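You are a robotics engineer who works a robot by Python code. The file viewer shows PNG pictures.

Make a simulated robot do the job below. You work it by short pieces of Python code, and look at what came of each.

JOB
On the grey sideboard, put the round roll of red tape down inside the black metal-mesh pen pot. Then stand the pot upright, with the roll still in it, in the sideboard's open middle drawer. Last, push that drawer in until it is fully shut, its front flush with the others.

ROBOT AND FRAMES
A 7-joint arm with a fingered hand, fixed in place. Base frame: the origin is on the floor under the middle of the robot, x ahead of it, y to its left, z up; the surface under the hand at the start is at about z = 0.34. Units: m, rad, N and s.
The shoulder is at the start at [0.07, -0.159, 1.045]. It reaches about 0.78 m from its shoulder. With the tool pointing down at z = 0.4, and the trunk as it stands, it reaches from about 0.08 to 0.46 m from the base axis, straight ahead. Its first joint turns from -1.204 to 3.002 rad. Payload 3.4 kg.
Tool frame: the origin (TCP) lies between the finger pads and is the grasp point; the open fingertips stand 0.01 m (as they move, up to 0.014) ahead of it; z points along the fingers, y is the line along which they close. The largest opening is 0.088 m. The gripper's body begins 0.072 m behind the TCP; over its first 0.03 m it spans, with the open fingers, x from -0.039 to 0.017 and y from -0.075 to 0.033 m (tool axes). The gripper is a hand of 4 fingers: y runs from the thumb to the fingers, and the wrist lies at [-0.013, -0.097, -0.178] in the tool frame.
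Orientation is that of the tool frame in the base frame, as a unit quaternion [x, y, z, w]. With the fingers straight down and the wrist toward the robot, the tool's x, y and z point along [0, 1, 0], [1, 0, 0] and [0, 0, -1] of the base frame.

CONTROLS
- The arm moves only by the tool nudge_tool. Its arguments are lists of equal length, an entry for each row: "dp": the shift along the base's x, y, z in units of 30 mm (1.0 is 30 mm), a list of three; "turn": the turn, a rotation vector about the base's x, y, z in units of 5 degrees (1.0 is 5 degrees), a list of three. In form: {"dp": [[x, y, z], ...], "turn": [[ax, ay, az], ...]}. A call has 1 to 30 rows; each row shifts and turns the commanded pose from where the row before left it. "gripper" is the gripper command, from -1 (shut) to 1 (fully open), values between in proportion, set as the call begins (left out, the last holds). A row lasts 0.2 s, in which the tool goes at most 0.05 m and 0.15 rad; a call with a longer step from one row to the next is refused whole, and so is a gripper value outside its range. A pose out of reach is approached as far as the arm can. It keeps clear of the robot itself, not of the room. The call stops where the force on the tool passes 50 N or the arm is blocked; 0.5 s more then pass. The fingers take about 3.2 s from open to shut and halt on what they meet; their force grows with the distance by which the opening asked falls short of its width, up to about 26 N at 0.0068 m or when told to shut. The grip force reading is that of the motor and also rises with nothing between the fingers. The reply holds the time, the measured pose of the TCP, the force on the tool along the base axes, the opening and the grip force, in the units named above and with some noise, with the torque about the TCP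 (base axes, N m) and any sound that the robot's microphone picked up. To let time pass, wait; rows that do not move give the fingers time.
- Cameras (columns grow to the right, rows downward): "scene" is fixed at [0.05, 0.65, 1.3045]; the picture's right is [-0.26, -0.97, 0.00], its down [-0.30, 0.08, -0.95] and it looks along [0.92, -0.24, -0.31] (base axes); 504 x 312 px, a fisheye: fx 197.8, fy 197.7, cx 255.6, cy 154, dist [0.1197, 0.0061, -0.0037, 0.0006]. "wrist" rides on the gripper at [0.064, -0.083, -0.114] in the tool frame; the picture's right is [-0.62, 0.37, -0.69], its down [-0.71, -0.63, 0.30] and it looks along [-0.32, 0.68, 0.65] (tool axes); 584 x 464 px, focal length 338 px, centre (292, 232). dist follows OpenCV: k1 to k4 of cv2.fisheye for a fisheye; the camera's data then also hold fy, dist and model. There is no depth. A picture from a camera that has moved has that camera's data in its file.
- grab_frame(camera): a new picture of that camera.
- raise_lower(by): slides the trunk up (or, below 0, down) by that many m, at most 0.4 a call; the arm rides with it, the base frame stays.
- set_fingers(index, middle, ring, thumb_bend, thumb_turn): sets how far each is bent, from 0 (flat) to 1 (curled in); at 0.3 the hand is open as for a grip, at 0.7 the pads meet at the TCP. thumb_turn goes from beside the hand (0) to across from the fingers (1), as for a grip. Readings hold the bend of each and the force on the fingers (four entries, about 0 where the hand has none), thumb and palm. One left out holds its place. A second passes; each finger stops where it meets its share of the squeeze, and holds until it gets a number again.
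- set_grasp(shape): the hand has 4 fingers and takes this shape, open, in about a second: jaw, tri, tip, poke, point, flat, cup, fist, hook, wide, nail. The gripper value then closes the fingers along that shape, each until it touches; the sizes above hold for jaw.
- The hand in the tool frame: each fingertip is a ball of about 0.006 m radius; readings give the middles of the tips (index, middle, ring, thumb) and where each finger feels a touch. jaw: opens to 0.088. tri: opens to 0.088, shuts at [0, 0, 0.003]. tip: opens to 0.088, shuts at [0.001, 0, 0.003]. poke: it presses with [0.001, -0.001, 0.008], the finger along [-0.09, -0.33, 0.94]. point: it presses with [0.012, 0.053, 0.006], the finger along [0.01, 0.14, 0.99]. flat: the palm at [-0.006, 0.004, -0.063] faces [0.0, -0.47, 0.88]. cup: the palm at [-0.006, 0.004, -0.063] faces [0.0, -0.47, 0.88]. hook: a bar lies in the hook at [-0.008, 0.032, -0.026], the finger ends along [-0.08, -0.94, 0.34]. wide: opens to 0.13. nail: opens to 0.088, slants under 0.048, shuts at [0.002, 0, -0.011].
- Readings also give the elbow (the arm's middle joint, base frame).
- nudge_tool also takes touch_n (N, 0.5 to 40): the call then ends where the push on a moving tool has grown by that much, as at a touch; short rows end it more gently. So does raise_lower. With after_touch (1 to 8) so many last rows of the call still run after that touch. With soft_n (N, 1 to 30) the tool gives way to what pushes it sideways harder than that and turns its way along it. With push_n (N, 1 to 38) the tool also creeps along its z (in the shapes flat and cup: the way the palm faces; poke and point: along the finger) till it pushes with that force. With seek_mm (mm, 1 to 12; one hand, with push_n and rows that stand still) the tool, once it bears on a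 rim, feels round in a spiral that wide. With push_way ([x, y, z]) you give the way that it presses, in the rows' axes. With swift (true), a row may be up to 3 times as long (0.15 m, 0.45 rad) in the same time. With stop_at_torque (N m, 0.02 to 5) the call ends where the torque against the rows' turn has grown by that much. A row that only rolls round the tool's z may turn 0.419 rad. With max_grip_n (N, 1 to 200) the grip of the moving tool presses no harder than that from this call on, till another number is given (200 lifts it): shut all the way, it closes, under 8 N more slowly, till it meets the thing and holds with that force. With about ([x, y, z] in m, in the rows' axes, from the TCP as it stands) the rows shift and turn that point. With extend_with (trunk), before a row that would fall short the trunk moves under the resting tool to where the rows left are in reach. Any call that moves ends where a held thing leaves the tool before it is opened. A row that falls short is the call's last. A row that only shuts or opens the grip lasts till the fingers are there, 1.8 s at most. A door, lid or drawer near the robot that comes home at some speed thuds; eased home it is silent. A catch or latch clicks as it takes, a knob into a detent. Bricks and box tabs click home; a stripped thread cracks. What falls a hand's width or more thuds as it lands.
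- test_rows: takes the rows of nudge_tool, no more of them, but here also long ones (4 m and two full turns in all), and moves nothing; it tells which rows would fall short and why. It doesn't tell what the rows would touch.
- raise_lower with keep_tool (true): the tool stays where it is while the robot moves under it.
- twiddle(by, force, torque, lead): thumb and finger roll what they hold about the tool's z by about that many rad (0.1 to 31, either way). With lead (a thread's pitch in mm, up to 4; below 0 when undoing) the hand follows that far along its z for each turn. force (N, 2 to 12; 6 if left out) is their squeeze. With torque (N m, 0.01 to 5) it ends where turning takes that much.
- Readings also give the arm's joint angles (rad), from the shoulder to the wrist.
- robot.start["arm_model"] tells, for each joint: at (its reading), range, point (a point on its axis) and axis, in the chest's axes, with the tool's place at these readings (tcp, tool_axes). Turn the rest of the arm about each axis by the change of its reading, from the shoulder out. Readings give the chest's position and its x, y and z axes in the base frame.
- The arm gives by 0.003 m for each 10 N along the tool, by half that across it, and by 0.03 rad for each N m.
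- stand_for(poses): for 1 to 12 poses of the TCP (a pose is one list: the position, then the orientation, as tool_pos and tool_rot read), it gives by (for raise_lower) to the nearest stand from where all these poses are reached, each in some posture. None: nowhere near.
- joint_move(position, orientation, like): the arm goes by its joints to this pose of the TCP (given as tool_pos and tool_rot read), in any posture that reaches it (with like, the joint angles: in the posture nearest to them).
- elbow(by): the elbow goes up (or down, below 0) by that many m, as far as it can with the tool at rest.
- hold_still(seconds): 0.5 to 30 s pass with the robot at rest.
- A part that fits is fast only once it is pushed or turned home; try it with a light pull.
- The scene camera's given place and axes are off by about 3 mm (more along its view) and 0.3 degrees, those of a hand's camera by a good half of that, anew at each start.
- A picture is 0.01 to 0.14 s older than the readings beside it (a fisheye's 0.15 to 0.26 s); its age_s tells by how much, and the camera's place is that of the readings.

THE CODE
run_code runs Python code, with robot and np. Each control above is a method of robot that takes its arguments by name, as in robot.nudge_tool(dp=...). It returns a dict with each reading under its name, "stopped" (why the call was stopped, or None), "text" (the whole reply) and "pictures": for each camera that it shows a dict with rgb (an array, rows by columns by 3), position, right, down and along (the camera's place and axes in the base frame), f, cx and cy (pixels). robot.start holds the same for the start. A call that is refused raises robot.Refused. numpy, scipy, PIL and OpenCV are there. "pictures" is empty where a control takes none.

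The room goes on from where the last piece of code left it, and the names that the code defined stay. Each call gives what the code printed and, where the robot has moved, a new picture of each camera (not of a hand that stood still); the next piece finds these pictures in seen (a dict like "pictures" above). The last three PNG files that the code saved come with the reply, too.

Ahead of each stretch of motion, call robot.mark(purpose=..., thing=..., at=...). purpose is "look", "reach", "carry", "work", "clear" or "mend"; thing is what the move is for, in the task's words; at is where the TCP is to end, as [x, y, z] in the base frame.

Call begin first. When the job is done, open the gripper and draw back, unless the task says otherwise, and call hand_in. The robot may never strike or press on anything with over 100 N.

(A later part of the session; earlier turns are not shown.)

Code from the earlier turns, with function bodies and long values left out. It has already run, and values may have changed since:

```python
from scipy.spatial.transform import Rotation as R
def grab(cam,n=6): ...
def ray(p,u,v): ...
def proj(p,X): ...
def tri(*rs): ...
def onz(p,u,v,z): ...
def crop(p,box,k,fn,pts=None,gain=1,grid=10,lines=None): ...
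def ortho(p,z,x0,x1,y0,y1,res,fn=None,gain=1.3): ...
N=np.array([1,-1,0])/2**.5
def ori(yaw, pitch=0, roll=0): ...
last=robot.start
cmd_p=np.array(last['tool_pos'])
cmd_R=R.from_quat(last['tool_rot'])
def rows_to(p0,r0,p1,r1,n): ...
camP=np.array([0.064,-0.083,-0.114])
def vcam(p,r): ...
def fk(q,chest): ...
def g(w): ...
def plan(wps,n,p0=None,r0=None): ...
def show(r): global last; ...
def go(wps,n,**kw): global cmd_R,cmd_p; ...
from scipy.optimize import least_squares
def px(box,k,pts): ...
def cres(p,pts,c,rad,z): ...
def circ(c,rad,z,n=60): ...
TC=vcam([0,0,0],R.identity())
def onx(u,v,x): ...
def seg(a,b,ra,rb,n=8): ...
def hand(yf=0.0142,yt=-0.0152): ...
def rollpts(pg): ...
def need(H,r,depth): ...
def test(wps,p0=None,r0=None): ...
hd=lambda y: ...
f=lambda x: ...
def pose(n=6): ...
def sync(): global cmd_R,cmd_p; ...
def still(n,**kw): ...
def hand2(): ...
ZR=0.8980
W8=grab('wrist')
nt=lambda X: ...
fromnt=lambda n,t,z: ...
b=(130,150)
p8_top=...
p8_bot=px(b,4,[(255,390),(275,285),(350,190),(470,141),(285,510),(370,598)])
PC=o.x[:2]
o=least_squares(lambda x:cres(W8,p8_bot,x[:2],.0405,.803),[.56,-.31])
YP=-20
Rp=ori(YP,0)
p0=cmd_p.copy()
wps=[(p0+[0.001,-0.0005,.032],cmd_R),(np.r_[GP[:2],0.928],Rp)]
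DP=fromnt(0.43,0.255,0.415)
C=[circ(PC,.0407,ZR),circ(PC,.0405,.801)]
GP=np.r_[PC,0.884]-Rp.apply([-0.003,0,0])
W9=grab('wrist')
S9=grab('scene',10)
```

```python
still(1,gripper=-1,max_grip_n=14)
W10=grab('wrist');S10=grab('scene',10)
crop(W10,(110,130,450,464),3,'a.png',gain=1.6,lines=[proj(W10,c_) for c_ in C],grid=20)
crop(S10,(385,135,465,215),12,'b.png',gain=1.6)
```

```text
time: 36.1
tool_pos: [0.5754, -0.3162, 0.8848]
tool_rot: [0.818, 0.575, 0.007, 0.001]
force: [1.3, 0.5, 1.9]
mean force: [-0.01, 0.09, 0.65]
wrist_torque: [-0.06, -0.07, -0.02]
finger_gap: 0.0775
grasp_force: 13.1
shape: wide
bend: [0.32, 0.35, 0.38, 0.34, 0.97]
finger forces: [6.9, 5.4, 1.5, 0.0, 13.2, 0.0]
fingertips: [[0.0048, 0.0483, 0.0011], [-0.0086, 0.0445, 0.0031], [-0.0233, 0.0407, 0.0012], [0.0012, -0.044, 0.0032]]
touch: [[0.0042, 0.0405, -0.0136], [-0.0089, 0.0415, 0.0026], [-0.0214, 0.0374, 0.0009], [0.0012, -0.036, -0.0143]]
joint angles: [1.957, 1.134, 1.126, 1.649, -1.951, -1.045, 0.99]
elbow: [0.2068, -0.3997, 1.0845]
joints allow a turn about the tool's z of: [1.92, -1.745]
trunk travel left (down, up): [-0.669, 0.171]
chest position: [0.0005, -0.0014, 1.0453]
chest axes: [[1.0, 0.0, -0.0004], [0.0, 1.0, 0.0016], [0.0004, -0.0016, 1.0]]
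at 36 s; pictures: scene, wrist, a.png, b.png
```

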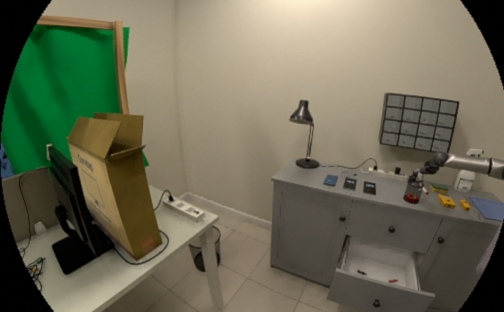

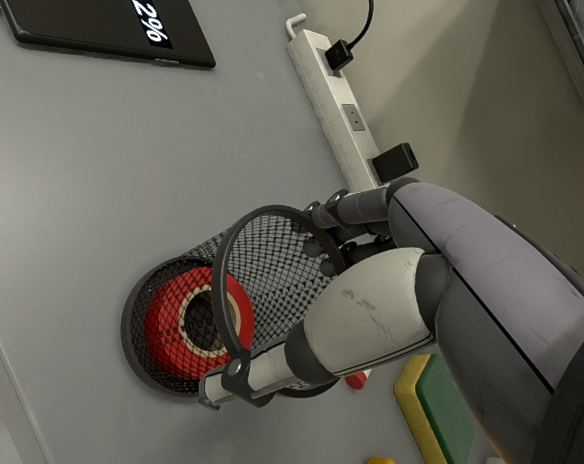

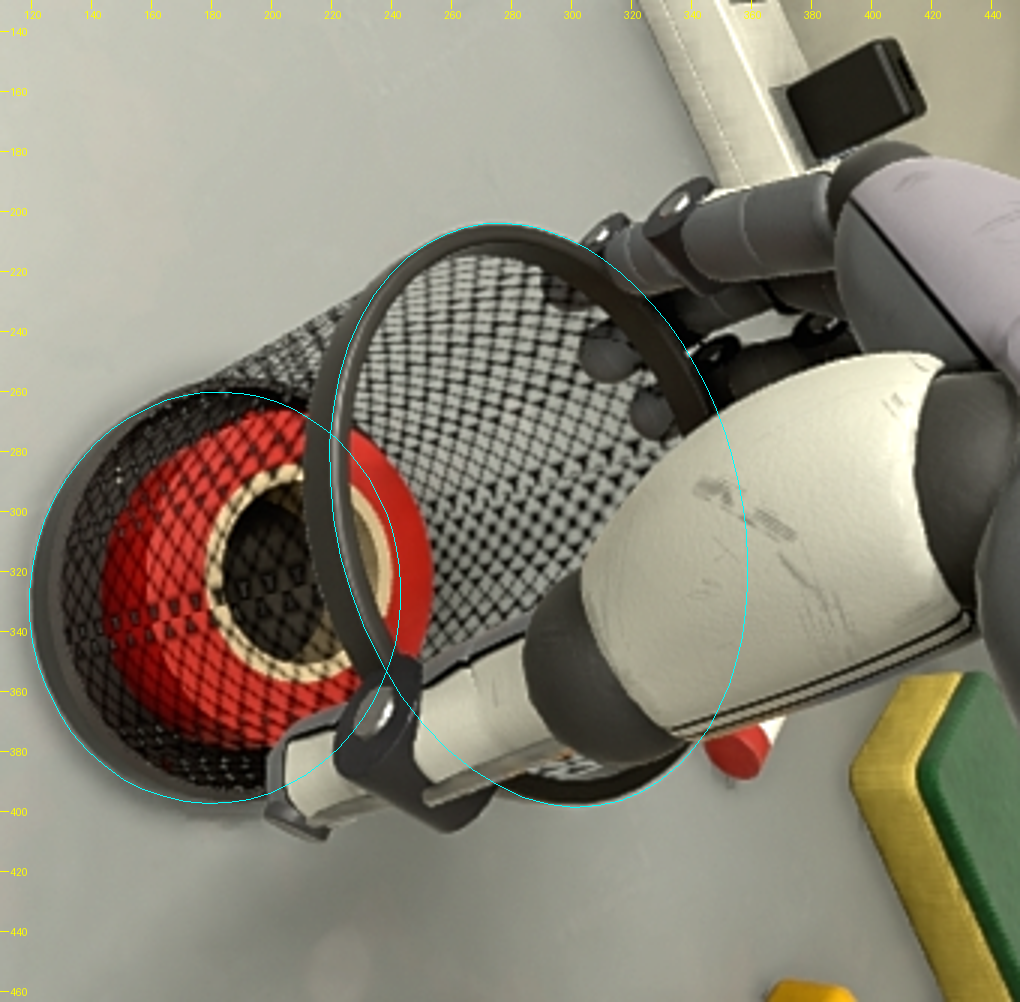

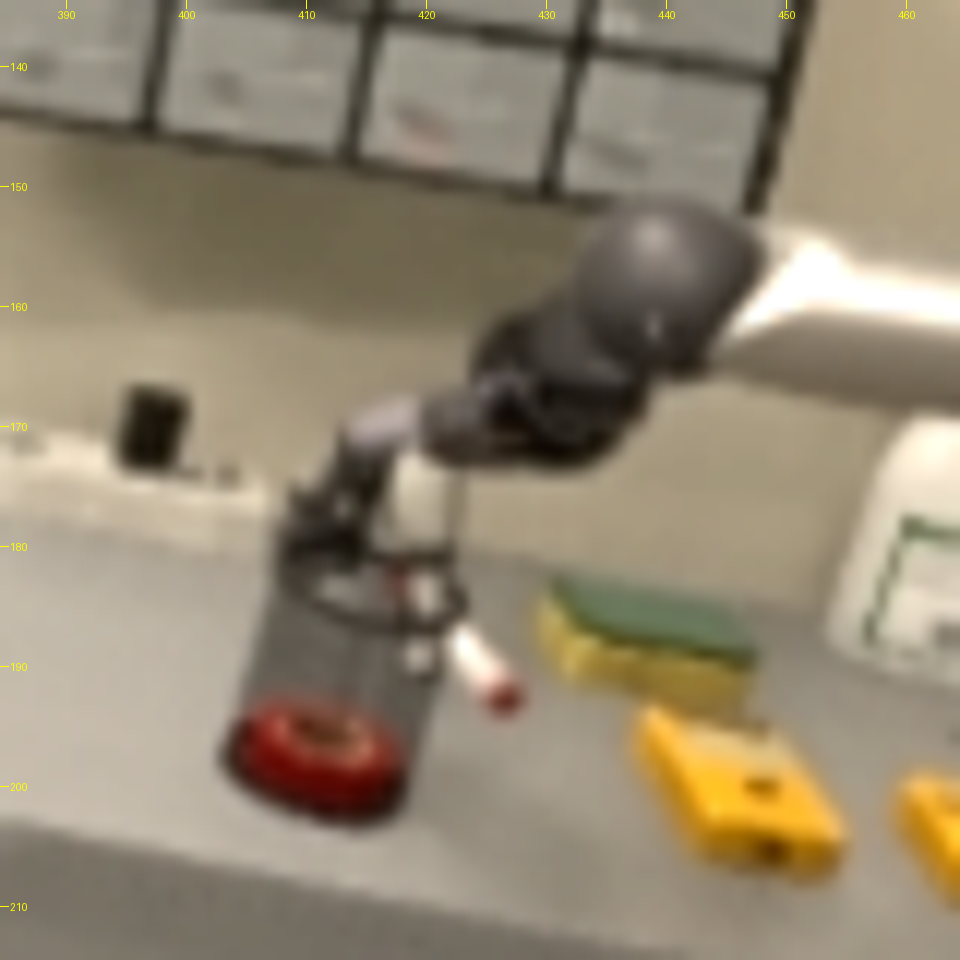

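```python
sync();Rhold=cmd_R;Phold=cmd_p.copy()
potT=[Rhold.inv().apply(c_-Phold) for c_ in C]
DP=fromnt(0.43,0.255,0.338+0.084)
robot.mark(purpose='carry',thing='black metal-mesh pen pot',at=DP.round(3).tolist())
r=go([(Phold+[-0.004,0.004,.03],Rhold)],5)
W11=grab('wrist')
crop(W11,(110,130,450,464),3,'a.png',gain=1.6,lines=[proj(TC,c_) for c_ in potT],grid=20)
```

```text
time: 37.6
tool_pos: [0.5728, -0.3146, 0.9149]
tool_rot: [0.818, 0.575, 0.005, 0.0]
force: [0.0, -0.7, -0.8]
wrist_torque: [-0.01, -0.01, -0.03]
finger_gap: 0.0774
grasp_force: 14.7
shape: wide
bend: [0.33, 0.36, 0.38, 0.34, 0.98]
finger forces: [6.4, 5.2, 1.7, 0.0, 13.2, 0.0]
fingertips: [[0.0056, 0.0475, 0.0029], [-0.0099, 0.0434, 0.003], [-0.0225, 0.0415, 0.0003], [0.0005, -0.0442, 0.0027]]
touch: [[0.0045, 0.0408, -0.0132], [-0.0086, 0.0397, 0.0031], [-0.0205, 0.0379, -0.0002], [-0.0007, -0.036, -0.0144]]
joint angles: [2.019, 1.136, 1.14, 1.656, -1.904, -1.11, 0.958]
elbow: [0.2033, -0.3997, 1.0981]
joints allow a turn about the tool's z of: [1.92, -1.92]
trunk travel left (down, up): [-0.669, 0.171]
chest position: [0.0008, -0.0016, 1.0453]
chest axes: [[1.0, 0.0, -0.0008], [0.0, 1.0, 0.0018], [0.0008, -0.0018, 1.0]]
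err [ 0.0014 -0.0024  0.0001] [-0.0381  0.2534  0.0006]
at 38 s; pictures: scene, wrist, a.png
```

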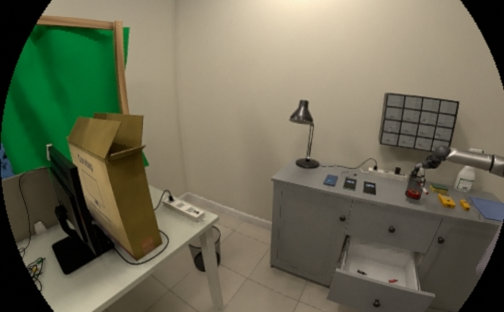

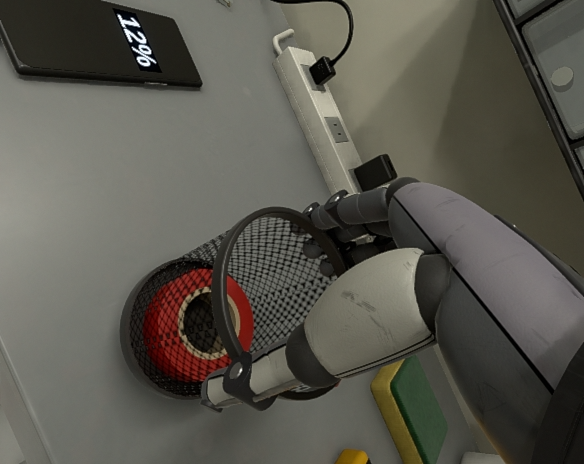

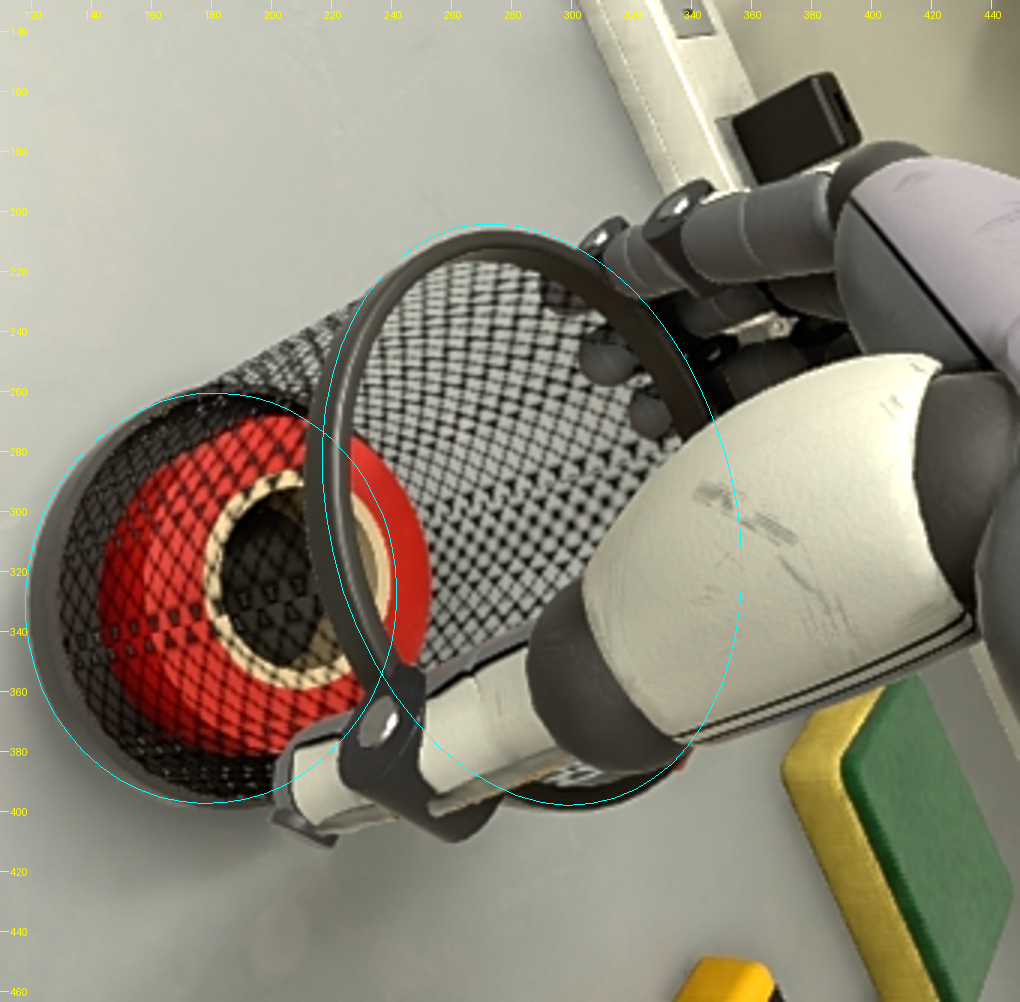

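```python
sync()
rz=lambda a:R.from_euler('z',a,degrees=True)
Rd=rz(47)*Rhold
wps=[(fromnt(0.53,0.215,0.925),rz(18)*Rhold),(fromnt(0.455,0.245,0.915),rz(38)*Rhold),(fromnt(0.435,0.255,0.86),Rd)]
r=go(wps,15)
def arm():
    pts,tcp,ta=fk(last['joint angles'],np.array(last['chest position']))
    print('elbow',nt(np.array(last['elbow'])),'wrist',nt(pts[5]),'tcp',nt(np.array(last['tool_pos'])),'cam',nt(np.array(last['tool_pos'])+R.from_quat(last['tool_rot']).apply(camP)))
arm()
P_=lambda p,r:list(map(float,p))+list(map(float,r.as_quat()))
print(robot.stand_for(poses=[P_(DP,Rd)])['text'])
for yaw,pit in ((0,30),(-20,30),(-45,30),(-20,10),(-45,0),(-20,50),(0,50)):
    print(yaw,pit,robot.stand_for(poses=[P_(DP,Rd),P_(fromnt(0.24,0.30,0.49),ori(yaw,pit)),P_(fromnt(0.56,0.30,0.49),ori(yaw,pit))])['text'])
```

```text
time: 41.1
tool_pos: [0.4853, -0.1272, 0.8584]
tool_rot: [0.522, 0.853, 0.005, -0.001]
force: [-0.3, 0.0, -1.0]
wrist_torque: [0.0, 0.01, 0.02]
finger_gap: 0.0778
grasp_force: 14.1
shape: wide
bend: [0.33, 0.36, 0.39, 0.34, 0.98]
finger forces: [5.5, 5.1, 1.4, 0.0, 12.2, 0.1]
fingertips: [[0.0056, 0.0475, 0.0029], [-0.0089, 0.0438, 0.0034], [-0.0234, 0.0412, 0.0017], [0.0005, -0.0442, 0.0027]]
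touch: [[0.0039, 0.0403, -0.0117], [-0.0088, 0.0401, 0.0038], [-0.0209, 0.0362, 0.0018], [0.0011, -0.0368, -0.0139]]
joint angles: [1.934, 1.108, 1.117, 2.096, -1.876, -0.822, 0.656]
elbow: [0.2122, -0.3978, 1.0896]
joints allow a turn about the tool's z of: [2.443, -3.316]
trunk travel left (down, up): [-0.669, 0.171]
chest position: [0.0007, -0.0013, 1.0457]
chest axes: [[1.0, 0.0, -0.0007], [0.0, 1.0, 0.0015], [0.0007, -0.0015, 1.0]]
err [-0.0026  0.0001 -0.0016] [-0.2299  0.024  -0.1394]
elbow [ 0.4313 -0.1312  1.0896] wrist [0.4148 0.1576 1.0346] tcp [0.4331 0.2532 0.8584] cam [0.3471 0.1929 0.9722]
by: -0.2
0 30 by: -0.2
-20 30 by: -0.2
-45 30 by: -0.3
-20 10 by: -0.2
-45 0 by: -0.3
-20 50 by: -0.3
0 50 by: -0.2
at 41 s; pictures: scene, wrist
```

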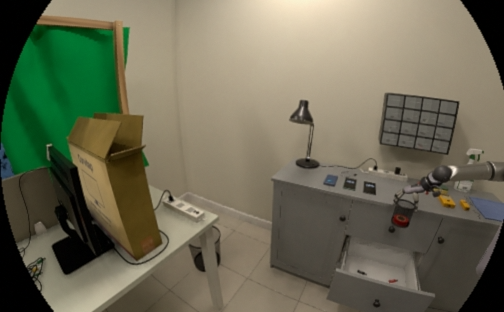

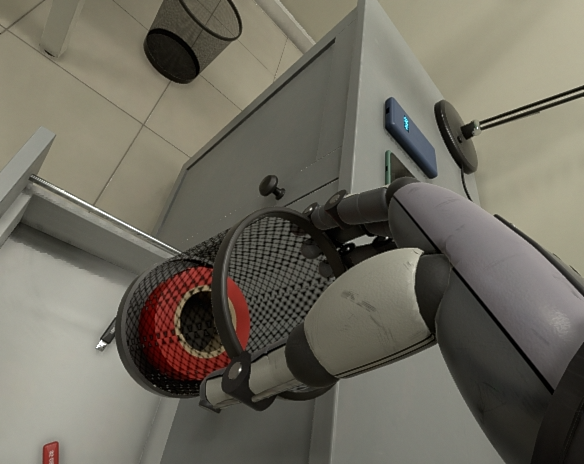

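```python
W12=grab('wrist')
show(robot.raise_lower(by=-0.23));sync();arm()
W13=grab('wrist');S13=grab('scene',10)
DP=fromnt(0.44,0.25,0.422)
print(test([(DP,Rd)]))
crop(W13,(0,0,400,464),2,'a.png',gain=1.4,grid=20)
crop(S13,(330,170,504,312),7,'b.png',gain=1.6)
```

```text
time: 44.7
tool_pos: [0.4885, -0.1246, 0.6273]
tool_rot: [0.522, 0.853, 0.006, -0.001]
force: [-0.7, 0.1, -2.7]
wrist_torque: [0.01, 0.0, -0.02]
finger_gap: 0.0778
grasp_force: 13.8
shape: wide
bend: [0.33, 0.36, 0.39, 0.34, 0.98]
finger forces: [5.6, 5.3, 2.2, 0.1, 13.0, 0.0]
fingertips: [[0.0056, 0.0475, 0.0029], [-0.0089, 0.0438, 0.0034], [-0.0233, 0.0399, 0.0009], [0.0005, -0.0442, 0.0027]]
touch: [[0.0034, 0.0399, -0.0111], [-0.009, 0.0406, 0.0047], [-0.0203, 0.0368, 0.0014], [-0.0002, -0.0367, -0.0132]]
joint angles: [1.901, 1.114, 1.154, 2.094, -1.883, -0.834, 0.651]
elbow: [0.2154, -0.3984, 0.8516]
trunk travel left (down, up): [-0.439, 0.401]
chest position: [-0.0003, -0.0004, 0.8179]
chest axes: [[1.0, 0.0, -0.0007], [0.0, 1.0, 0.0014], [0.0007, -0.0014, 1.0]]
elbow [ 0.434  -0.1294  0.8516] wrist [0.4139 0.1577 0.8065] tcp [0.4335 0.2573 0.6273] cam [0.3476 0.1968 0.741 ]
every row is in reach
fingertips at the last pose, as now bent (base frame): [[0.526, -0.11, 0.42], [0.529, -0.124, 0.419], [0.532, -0.138, 0.421], [0.447, -0.156, 0.419]]
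at 45 s; pictures: scene, wrist, a.png, b.png
```

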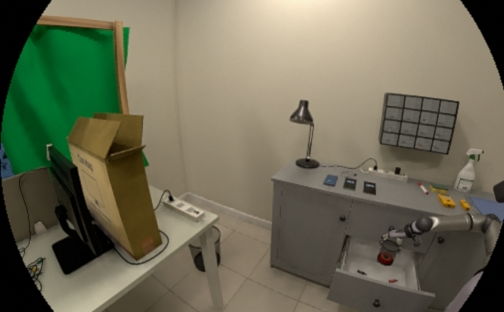

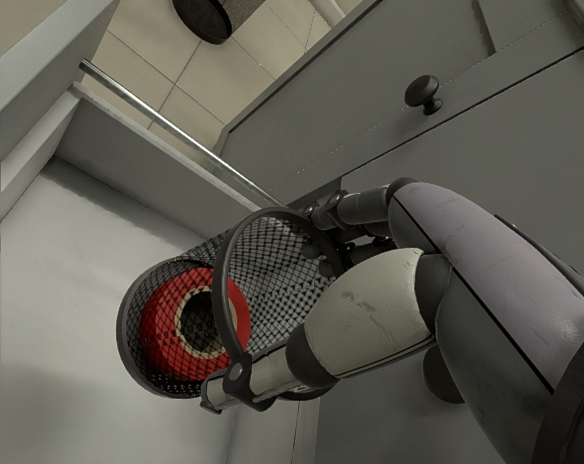

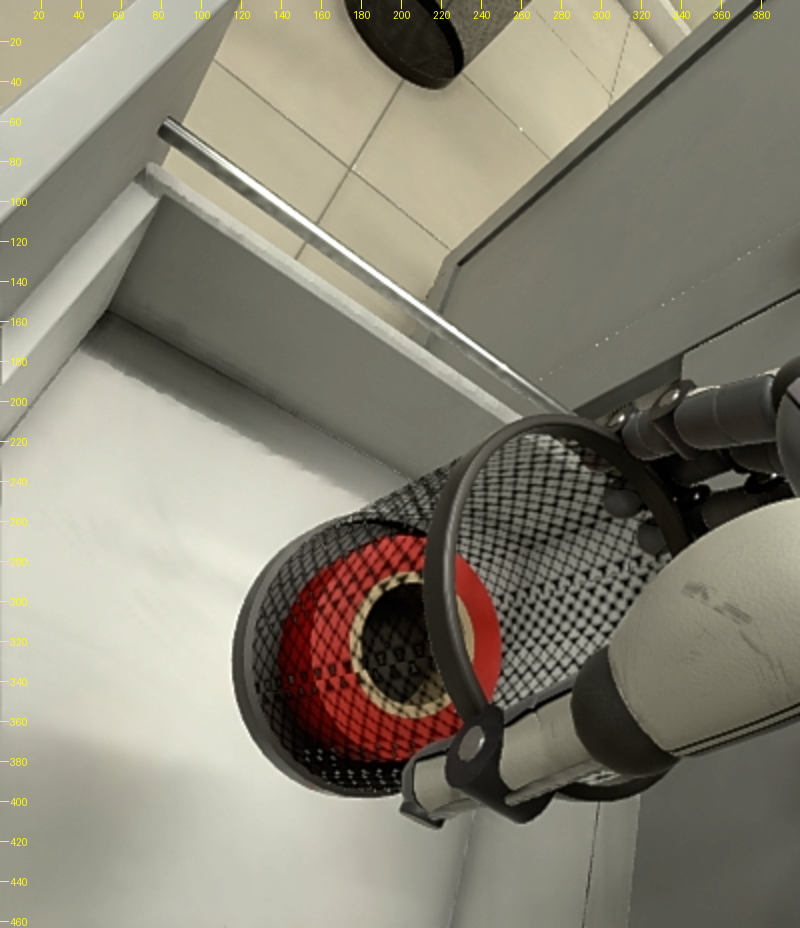

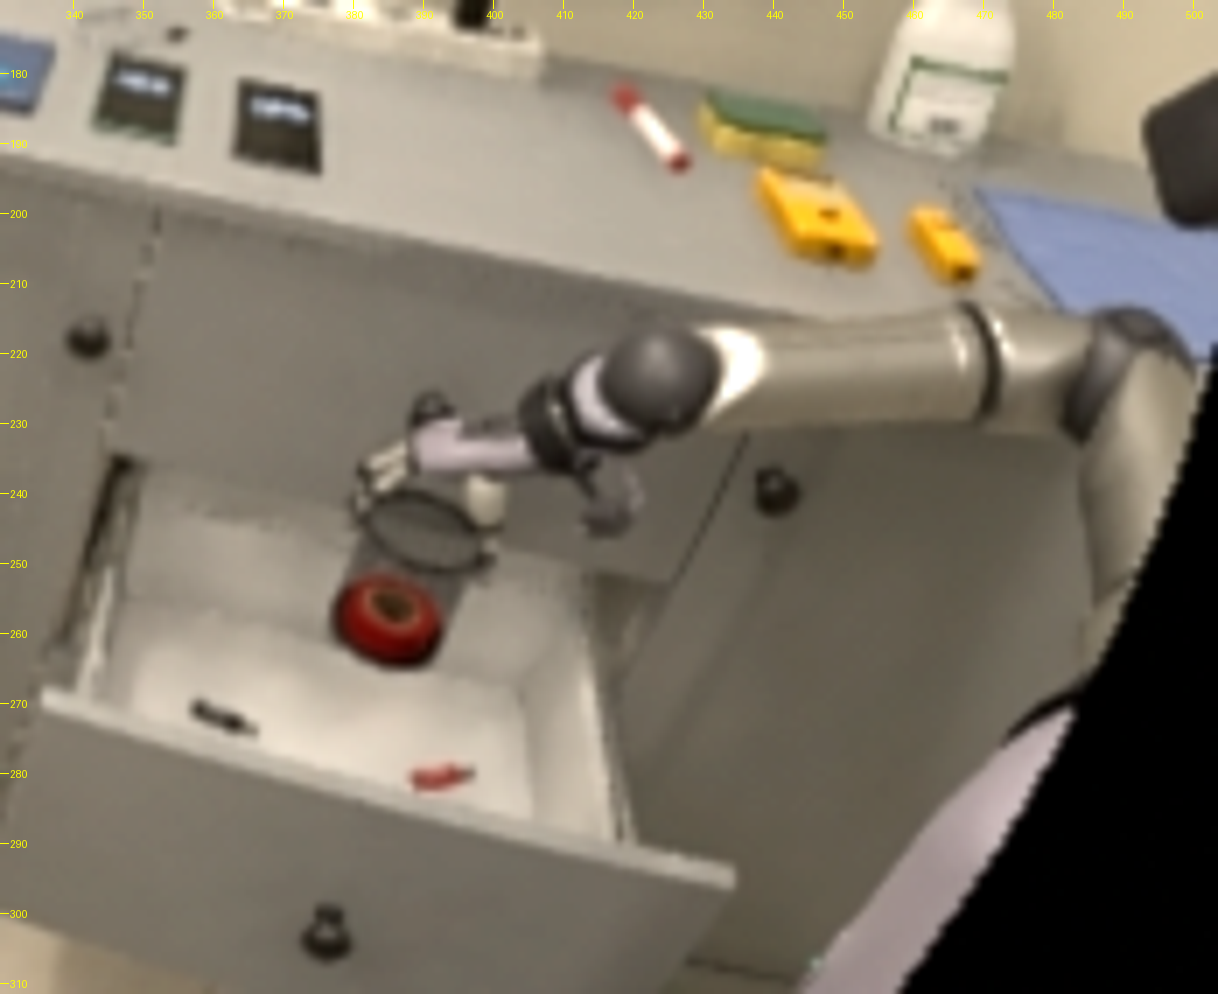

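```python
X,e=tri(ray(W12,22,223),ray(W13,53,155));print(nt(X),e, nt(onz(W13,53,155,0.338)))
r=go([(DP+[0,0,.022],Rd)],11);arm()
sync()
r=go([(DP+[0,0,-.008],Rd)],12,touch_n=2.5);arm()
W14=grab('wrist');S14=grab('scene',10)
crop(W14,(0,100,450,464),2,'a.png',gain=1.4,grid=20,lines=[proj(TC,c_) for c_ in potT])
crop(S14,(330,170,504,312),7,'b.png',gain=1.6)
```

```text
[0.3127 0.4343 0.3404] [0.0015, 0.0015] [0.311  0.4355 0.338 ]
time: 47.4
tool_pos: [0.4865, -0.1349, 0.444]
tool_rot: [0.522, 0.853, 0.006, -0.001]
force: [0.9, 0.1, -1.4]
wrist_torque: [0.0, 0.0, -0.01]
finger_gap: 0.0779
grasp_force: 14.2
shape: wide
bend: [0.33, 0.36, 0.39, 0.34, 0.98]
finger forces: [5.3, 4.9, 1.8, 0.0, 11.9, 0.0]
fingertips: [[0.0056, 0.0475, 0.0029], [-0.0089, 0.0438, 0.0034], [-0.0233, 0.0399, 0.0009], [0.0005, -0.0442, 0.0027]]
touch: [[0.0041, 0.0404, -0.0119], [-0.008, 0.039, 0.0045], [-0.02, 0.0374, 0.0014], [0.0004, -0.037, -0.0139]]
joint angles: [1.456, 0.983, 1.065, 1.862, -2.464, -0.513, 0.977]
elbow: [0.2425, -0.3786, 0.7852]
joints allow a turn about the tool's z of: [2.618, -0.175]
trunk travel left (down, up): [-0.439, 0.401]
chest position: [0.0005, -0.0018, 0.815]
chest axes: [[1.0, 0.0, -0.0007], [0.0, 1.0, 0.0014], [0.0007, -0.0014, 1.0]]
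err [-0.0014 -0.0005  0.    ] [-0.1321 -0.0357 -0.1396]
elbow [ 0.4392 -0.0962  0.7852] wrist [0.4219 0.1504 0.6226] tcp [0.4394 0.2486 0.444 ] cam [0.3535 0.1881 0.5577]
time: 50.0
tool_pos: [0.4866, -0.1341, 0.425]
tool_rot: [0.519, 0.855, 0.006, -0.001]
force: [-0.2, 0.2, 0.0]
wrist_torque: [-0.01, -0.05, -0.03]
finger_gap: 0.0767
grasp_force: 13.9
shape: wide
bend: [0.34, 0.36, 0.39, 0.34, 0.99]
finger forces: [4.6, 5.9, 2.1, 0.0, 11.7, 0.0]
fingertips: [[0.0049, 0.0467, 0.0033], [-0.0089, 0.0438, 0.0034], [-0.0235, 0.0413, 0.0013], [-0.0011, -0.0431, 0.0032]]
touch: [[0.004, 0.0399, -0.013], [-0.0085, 0.04, 0.0041], [-0.0206, 0.0368, 0.0011], [-0.0003, -0.0371, -0.0135]]
joint angles: [1.396, 0.955, 1.075, 1.808, -2.52, -0.475, 1.005]
elbow: [0.2459, -0.3741, 0.7712]
joints allow a turn about the tool's z of: [2.793, -3.142]
trunk travel left (down, up): [-0.438, 0.402]
chest position: [0.0004, -0.0017, 0.815]
chest axes: [[1.0, 0.0, -0.0006], [0.0, 1.0, 0.0014], [0.0006, -0.0014, 1.0]]
stopped in row 10: the force on the tool changed by as much as was asked; the commanded pose now lies on the row's line, as far along as the tool got
err [-0.0013  0.0003  0.011 ] [-0.133  -0.0384  0.2731]
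elbow [ 0.4384 -0.0907  0.7712] wrist [0.4228 0.1506 0.6021] tcp [0.4389 0.2493 0.425 ] cam [0.3534 0.1881 0.5387]
at 50 s; pictures: scene, wrist, a.png, b.png
```

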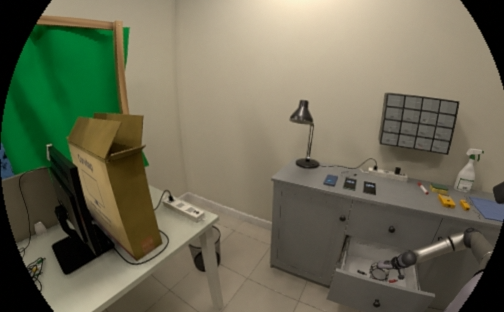

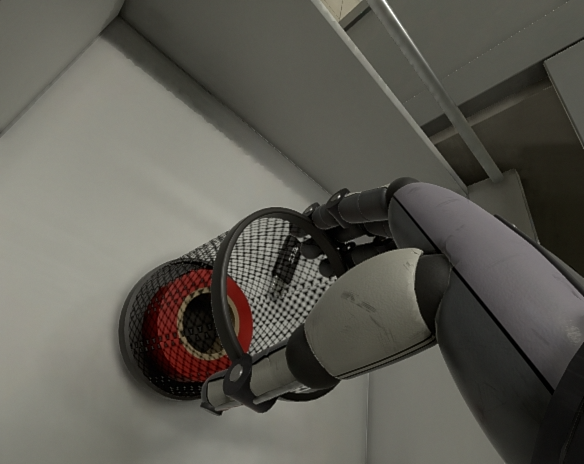

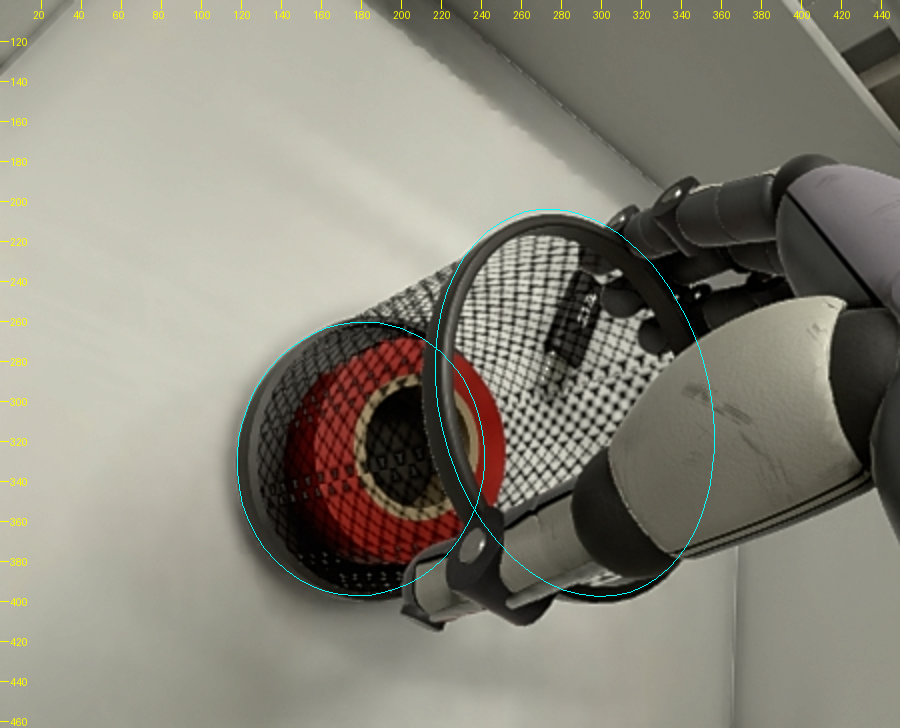

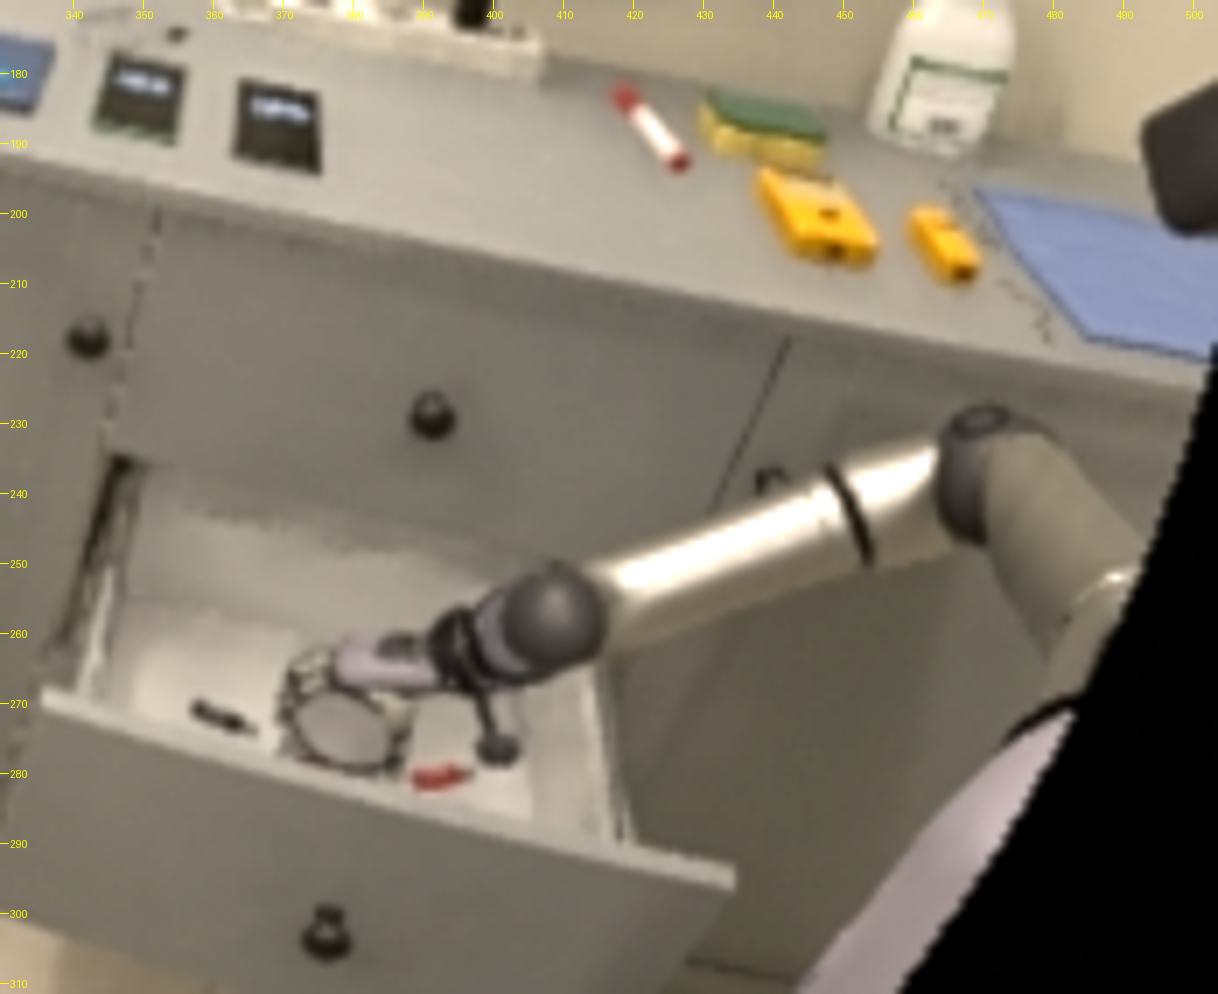

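```python
robot.mark(purpose='clear',thing='black metal-mesh pen pot',at=(cmd_p+[0,0,.14]).round(3).tolist())
still(1,gripper=0.66)
sync();p0=cmd_p.copy()
W15=grab('wrist')
crop(W15,(0,100,450,464),2,'a.png',gain=1.4,grid=20,lines=[proj(TC,c_) for c_ in potT])
for yaw,pit in ((-15,20),(-5,20),(-25,20)):
    Rq=ori(yaw,pit)
    print(yaw,pit,test([(p0+[0,0,.14],Rd),(fromnt(0.30,0.29,0.60),ori((yaw+27)/2,pit/2)),(fromnt(0.21,0.30,0.57),Rq),(fromnt(0.21,0.30,0.455),Rq),(fromnt(0.38,0.30,0.455),Rq),(fromnt(0.545,0.30,0.455),Rq)]))
```

```text
time: 51.4
tool_pos: [0.4865, -0.1341, 0.4252]
tool_rot: [0.519, 0.854, 0.005, -0.001]
force: [0.0, -1.0, 0.2]
mean force: [-0.01, -0.15, -0.33]
wrist_torque: [0.02, 0.0, 0.01]
finger_gap: 0.1073
grasp_force: 0.0
shape: wide
bend: [0.23, 0.24, 0.22, 0.0, 1.0]
finger forces: [0.0, 0.1, 0.0, 0.0, 0.0, 0.0]
fingertips: [[0.0049, 0.0603, -0.004], [-0.0087, 0.0598, -0.0017], [-0.023, 0.0598, -0.006], [0.0, -0.0601, -0.004]]
joint angles: [1.4, 0.953, 1.072, 1.808, -2.513, -0.475, 1.002]
elbow: [0.2479, -0.3738, 0.7697]
joints allow a turn about the tool's z of: [2.793, -3.142]
trunk travel left (down, up): [-0.438, 0.402]
chest position: [0.0004, -0.0017, 0.815]
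chest axes: [[1.0, 0.0, -0.0006], [0.0, 1.0, 0.0014], [0.0006, -0.0014, 1.0]]
-15 20 every row is in reach
fingertips at the last pose, as now bent (base frame): [[0.652, -0.184, 0.478], [0.649, -0.197, 0.476], [0.645, -0.211, 0.48], [0.542, -0.159, 0.437]]
-5 20 would fall short: row 17, 18 (row 17: joint 5, 7 at its end (1 is at the shoulder); short by 0.047 m and 0.017 rad; another posture of the arm reaches the last pose; with extend_with the robot looks for a place from which the rows are in reach)
fingertips at the last pose, as now bent (base frame): [[0.653, -0.174, 0.478], [0.653, -0.188, 0.476], [0.65, -0.202, 0.48], [0.541, -0.169, 0.437]]
-25 20 every row is in reach
fingertips at the last pose, as now bent (base frame): [[0.65, -0.193, 0.478], [0.645, -0.206, 0.476], [0.638, -0.218, 0.48], [0.546, -0.15, 0.437]]
at 51 s; pictures: scene, wrist, a.png
```

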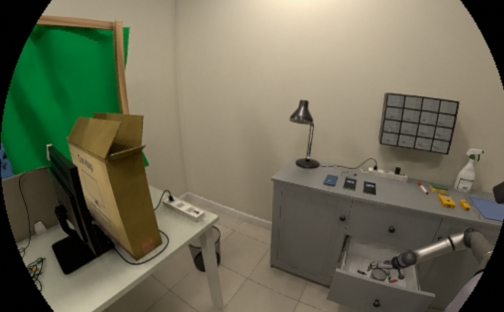

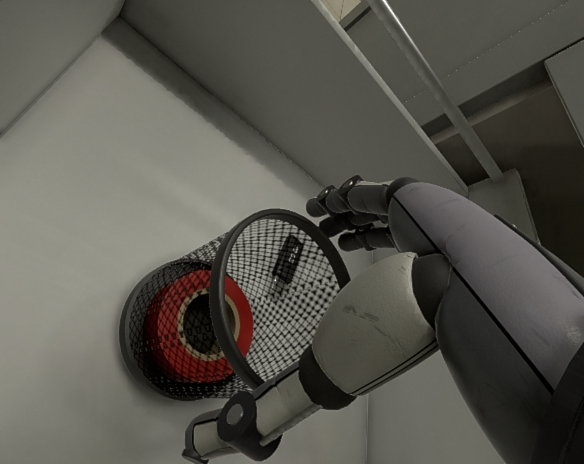

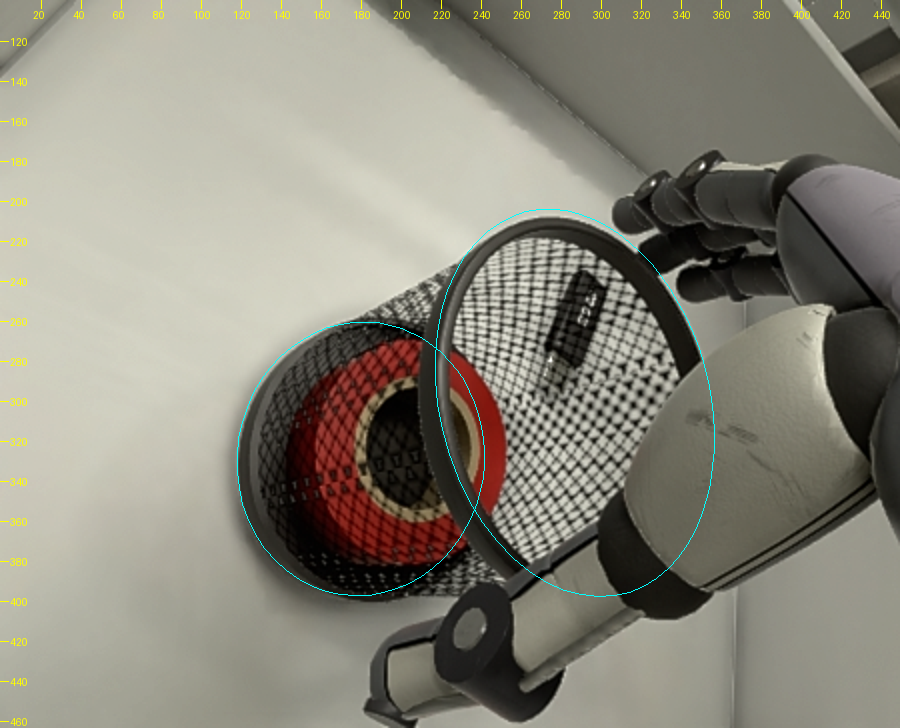

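```python
Rq=ori(-22,14)
w1=[(p0+[0,0,.05],Rd),(fromnt(0.42,0.255,0.575),ori(18,0))]
w2=[(fromnt(0.31,0.285,0.595),ori(-2,6)),(fromnt(0.215,0.305,0.565),ori(-18,12)),(fromnt(0.21,0.305,0.452),Rq)]
txt=test(w1+w2+[(fromnt(0.38,0.305,0.452),Rq),(fromnt(0.55,0.305,0.452),Rq)]);print(txt)
assert txt.startswith('every')
r=go(w1,8);arm()
W16=grab('wrist');S16=grab('scene',10)
robot.mark(purpose='reach',thing='middle drawer',at=w2[-1][0].round(3).tolist())
sync()
dp,tn=plan(w2,17);txt=robot.test_rows(dp=dp,turn=tn)['text'];print(txt);assert txt.startswith('every')
r=go(w2,17,gripper=-1);arm()
W17=grab('wrist');S17=grab('scene',10)
crop(W16,(0,0,584,464),2,'a.png',gain=1.4,grid=20)
crop(S17,(320,170,504,312),6,'b.png',gain=1.6)
```

```text
every row is in reach
fingertips at the last pose, as now bent (base frame): [[0.66, -0.191, 0.469], [0.655, -0.204, 0.467], [0.649, -0.217, 0.471], [0.55, -0.152, 0.44]]
time: 53.9
tool_pos: [0.4782, -0.1168, 0.5744]
tool_rot: [0.587, 0.809, 0.004, 0.002]
force: [0.3, 0.2, -0.5]
wrist_torque: [0.01, -0.01, 0.01]
finger_gap: 0.1077
grasp_force: 0.1
shape: wide
bend: [0.23, 0.23, 0.22, 0.0, 1.0]
finger forces: [0.0, 0.0, 0.1, 0.1, 0.0, 0.0]
fingertips: [[0.0049, 0.0603, -0.004], [-0.0094, 0.0599, -0.0034], [-0.023, 0.0598, -0.006], [0.0, -0.0601, -0.004]]
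joint angles: [1.782, 1.058, 1.112, 2.138, -2.208, -0.862, 1.038]
elbow: [0.2301, -0.3924, 0.8384]
joints allow a turn about the tool's z of: [2.269, -3.491]
trunk travel left (down, up): [-0.438, 0.402]
chest position: [0.0003, -0.0017, 0.815]
chest axes: [[1.0, 0.0, -0.0005], [0.0, 1.0, 0.0014], [0.0005, -0.0014, 1.0]]
err [ 0.0009 -0.0001 -0.0006] [ 0.2362 -0.455   0.0717]
elbow [ 0.4402 -0.1148  0.8384] wrist [0.3883 0.1622 0.7525] tcp [0.4207 0.2555 0.5744] cam [0.3258 0.2096 0.6878]
every row is in reach
fingertips at the last pose, as now bent (base frame): [[0.419, 0.05, 0.469], [0.414, 0.037, 0.468], [0.408, 0.024, 0.471], [0.309, 0.089, 0.441]]
time: 58.0
tool_pos: [0.3624, 0.0656, 0.4529]
tool_rot: [0.824, 0.554, 0.068, 0.099]
force: [0.2, -0.4, -0.3]
wrist_torque: [0.0, 0.01, -0.04]
finger_gap: 0.0
grasp_force: 0.0
shape: wide
bend: [0.7, 0.71, 0.71, 0.69, 1.0]
finger forces: [0.0, 0.0, 0.0, 0.0, 0.0, 0.0]
fingertips: [[0.0041, 0.0016, 0.0036], [-0.009, 0.0027, 0.0042], [-0.0229, 0.0035, -0.0003], [0.0008, -0.0092, 0.0027]]
joint angles: [1.538, -0.159, 0.85, 1.913, -2.323, -1.71, 2.7]
elbow: [0.3418, -0.0963, 0.7839]
joints allow a turn about the tool's z of: [0.698, -1.047]
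trunk travel left (down, up): [-0.438, 0.402]
chest position: [0.0004, -0.0007, 0.8136]
chest axes: [[1.0, 0.0, -0.0005], [0.0, 1.0, 0.0003], [0.0005, -0.0003, 1.0]]
err [-0.0018 -0.0016  0.0009] [ 0.2036  0.1404 -0.1551]
elbow [0.3098 0.1736 0.7839] wrist [0.0885 0.2395 0.6016] tcp [0.2099 0.3026 0.4529] cam [0.0858 0.3196 0.544 ]
at 58 s; pictures: scene, wrist, a.png, b.png
```

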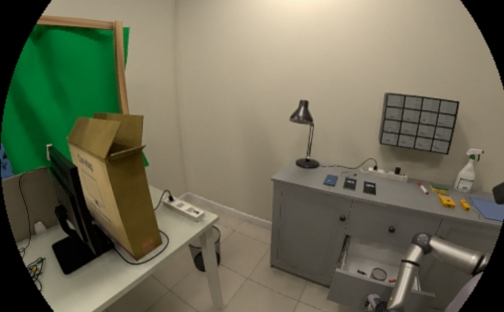

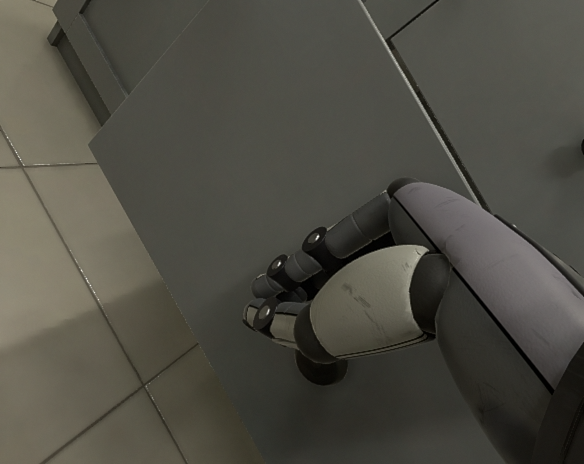

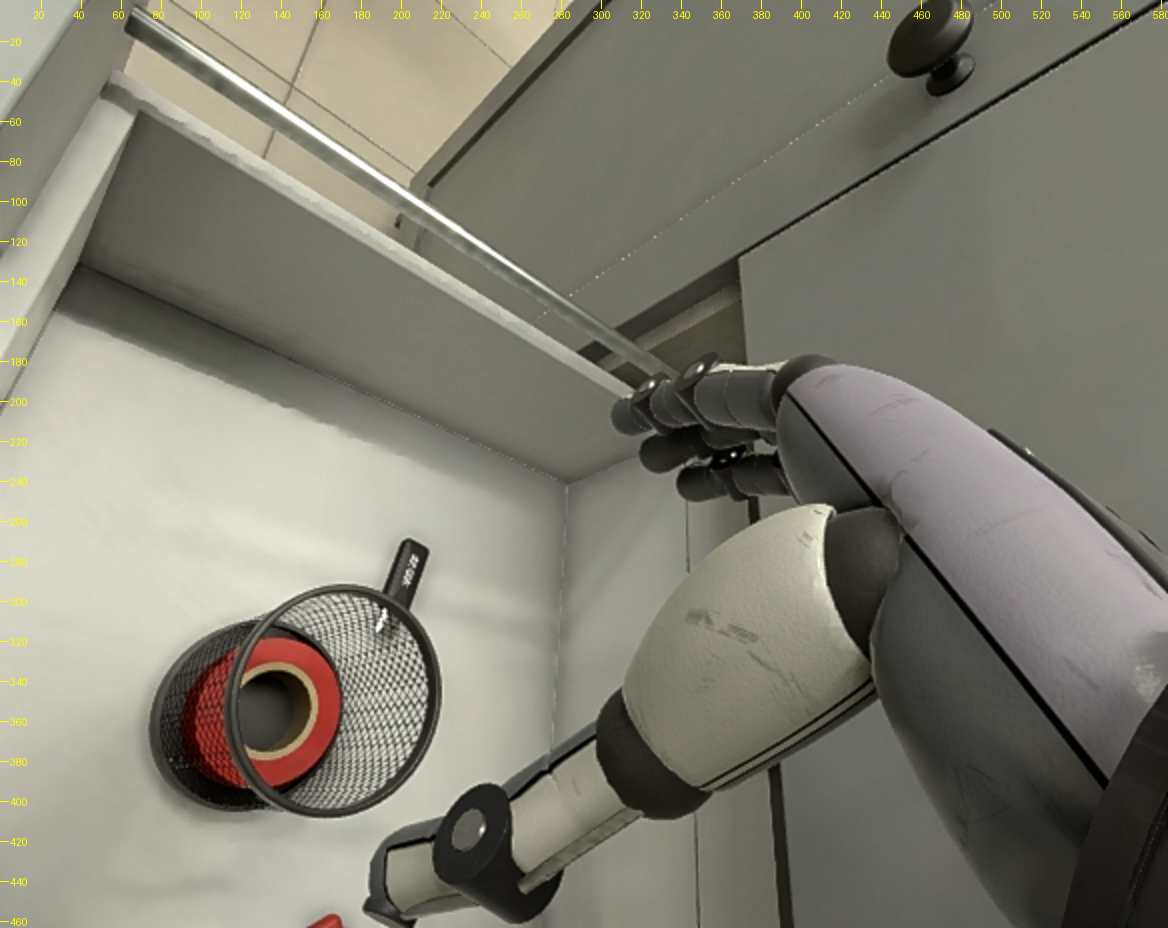

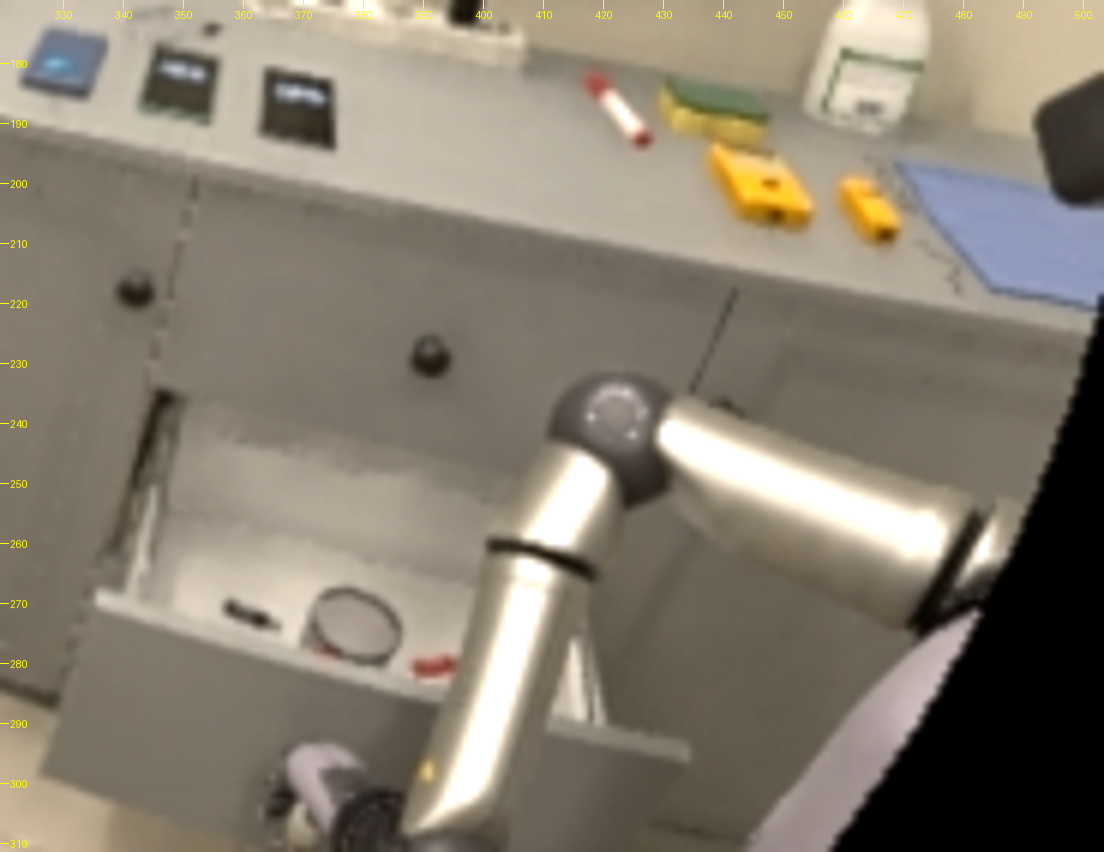

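```python
sync()
print('top drawer corner',nt(tri(ray(W16,369,128),ray(W17,391,40),ray(W14,543,61))[0]))
robot.mark(purpose='work',thing='middle drawer',at=fromnt(0.535,0.303,0.453).round(3).tolist())
txt=test([(fromnt(0.38,0.303,0.453),Rq),(fromnt(0.555,0.303,0.453),Rq)]);print(txt);assert txt.startswith('every')
steps=np.r_[[.004,.006,.007,.007,.007,.007,.008,.010,.012],[.015]*13,[.012,.008,.005]]
print(steps.sum(),len(steps))
r=robot.nudge_tool(dp=[list(N*s/.03) for s in steps],turn=[[0,0,0]]*len(steps));show(r);sync();arm()
W18=grab('wrist');S18=grab('scene',10)
crop(S18,(320,170,504,312),6,'b.png',gain=1.6)
```

```text
top drawer corner [0.5604 0.4771 0.545 ]
every row is in reach
fingertips at the last pose, as now bent (base frame): [[0.612, -0.173, 0.449], [0.608, -0.187, 0.448], [0.602, -0.199, 0.452], [0.601, -0.174, 0.446]]
0.28800000000000003 25
time: 63.6
tool_pos: [0.5673, -0.1346, 0.4525]
tool_rot: [0.824, 0.554, 0.068, 0.099]
force: [-2.1, 3.8, -0.6]
wrist_torque: [-0.1, -0.04, -0.05]
finger_gap: 0.0
grasp_force: 2.8
shape: wide
bend: [0.7, 0.71, 0.72, 0.7, 1.0]
finger forces: [0.0, 0.1, 3.5, 0.1, 0.0, 0.1]
fingertips: [[0.0054, 0.0033, 0.0041], [-0.0091, 0.0006, 0.003], [-0.0219, -0.0005, 0.0001], [0.0004, -0.0051, 0.0032]]
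touch: [-, -, [-0.0279, 0.0294, -0.0278], -]
joint angles: [1.763, 0.354, 0.553, 1.677, -2.571, -1.007, 2.388]
elbow: [0.3366, -0.24, 0.8375]
joints allow a turn about the tool's z of: [1.92, -0.349]
trunk travel left (down, up): [-0.438, 0.402]
chest position: [-0.0001, -0.0006, 0.8116]
chest axes: [[1.0, 0.0, -0.0008], [0.0, 1.0, 0.0007], [0.0008, -0.0007, 1.0]]
elbow [0.4077 0.0683 0.8375] wrist [0.3753 0.2396 0.6038] tcp [0.4963 0.306  0.4525] cam [0.3722 0.3229 0.5436]
at 64 s; pictures: scene, wrist, b.png
```

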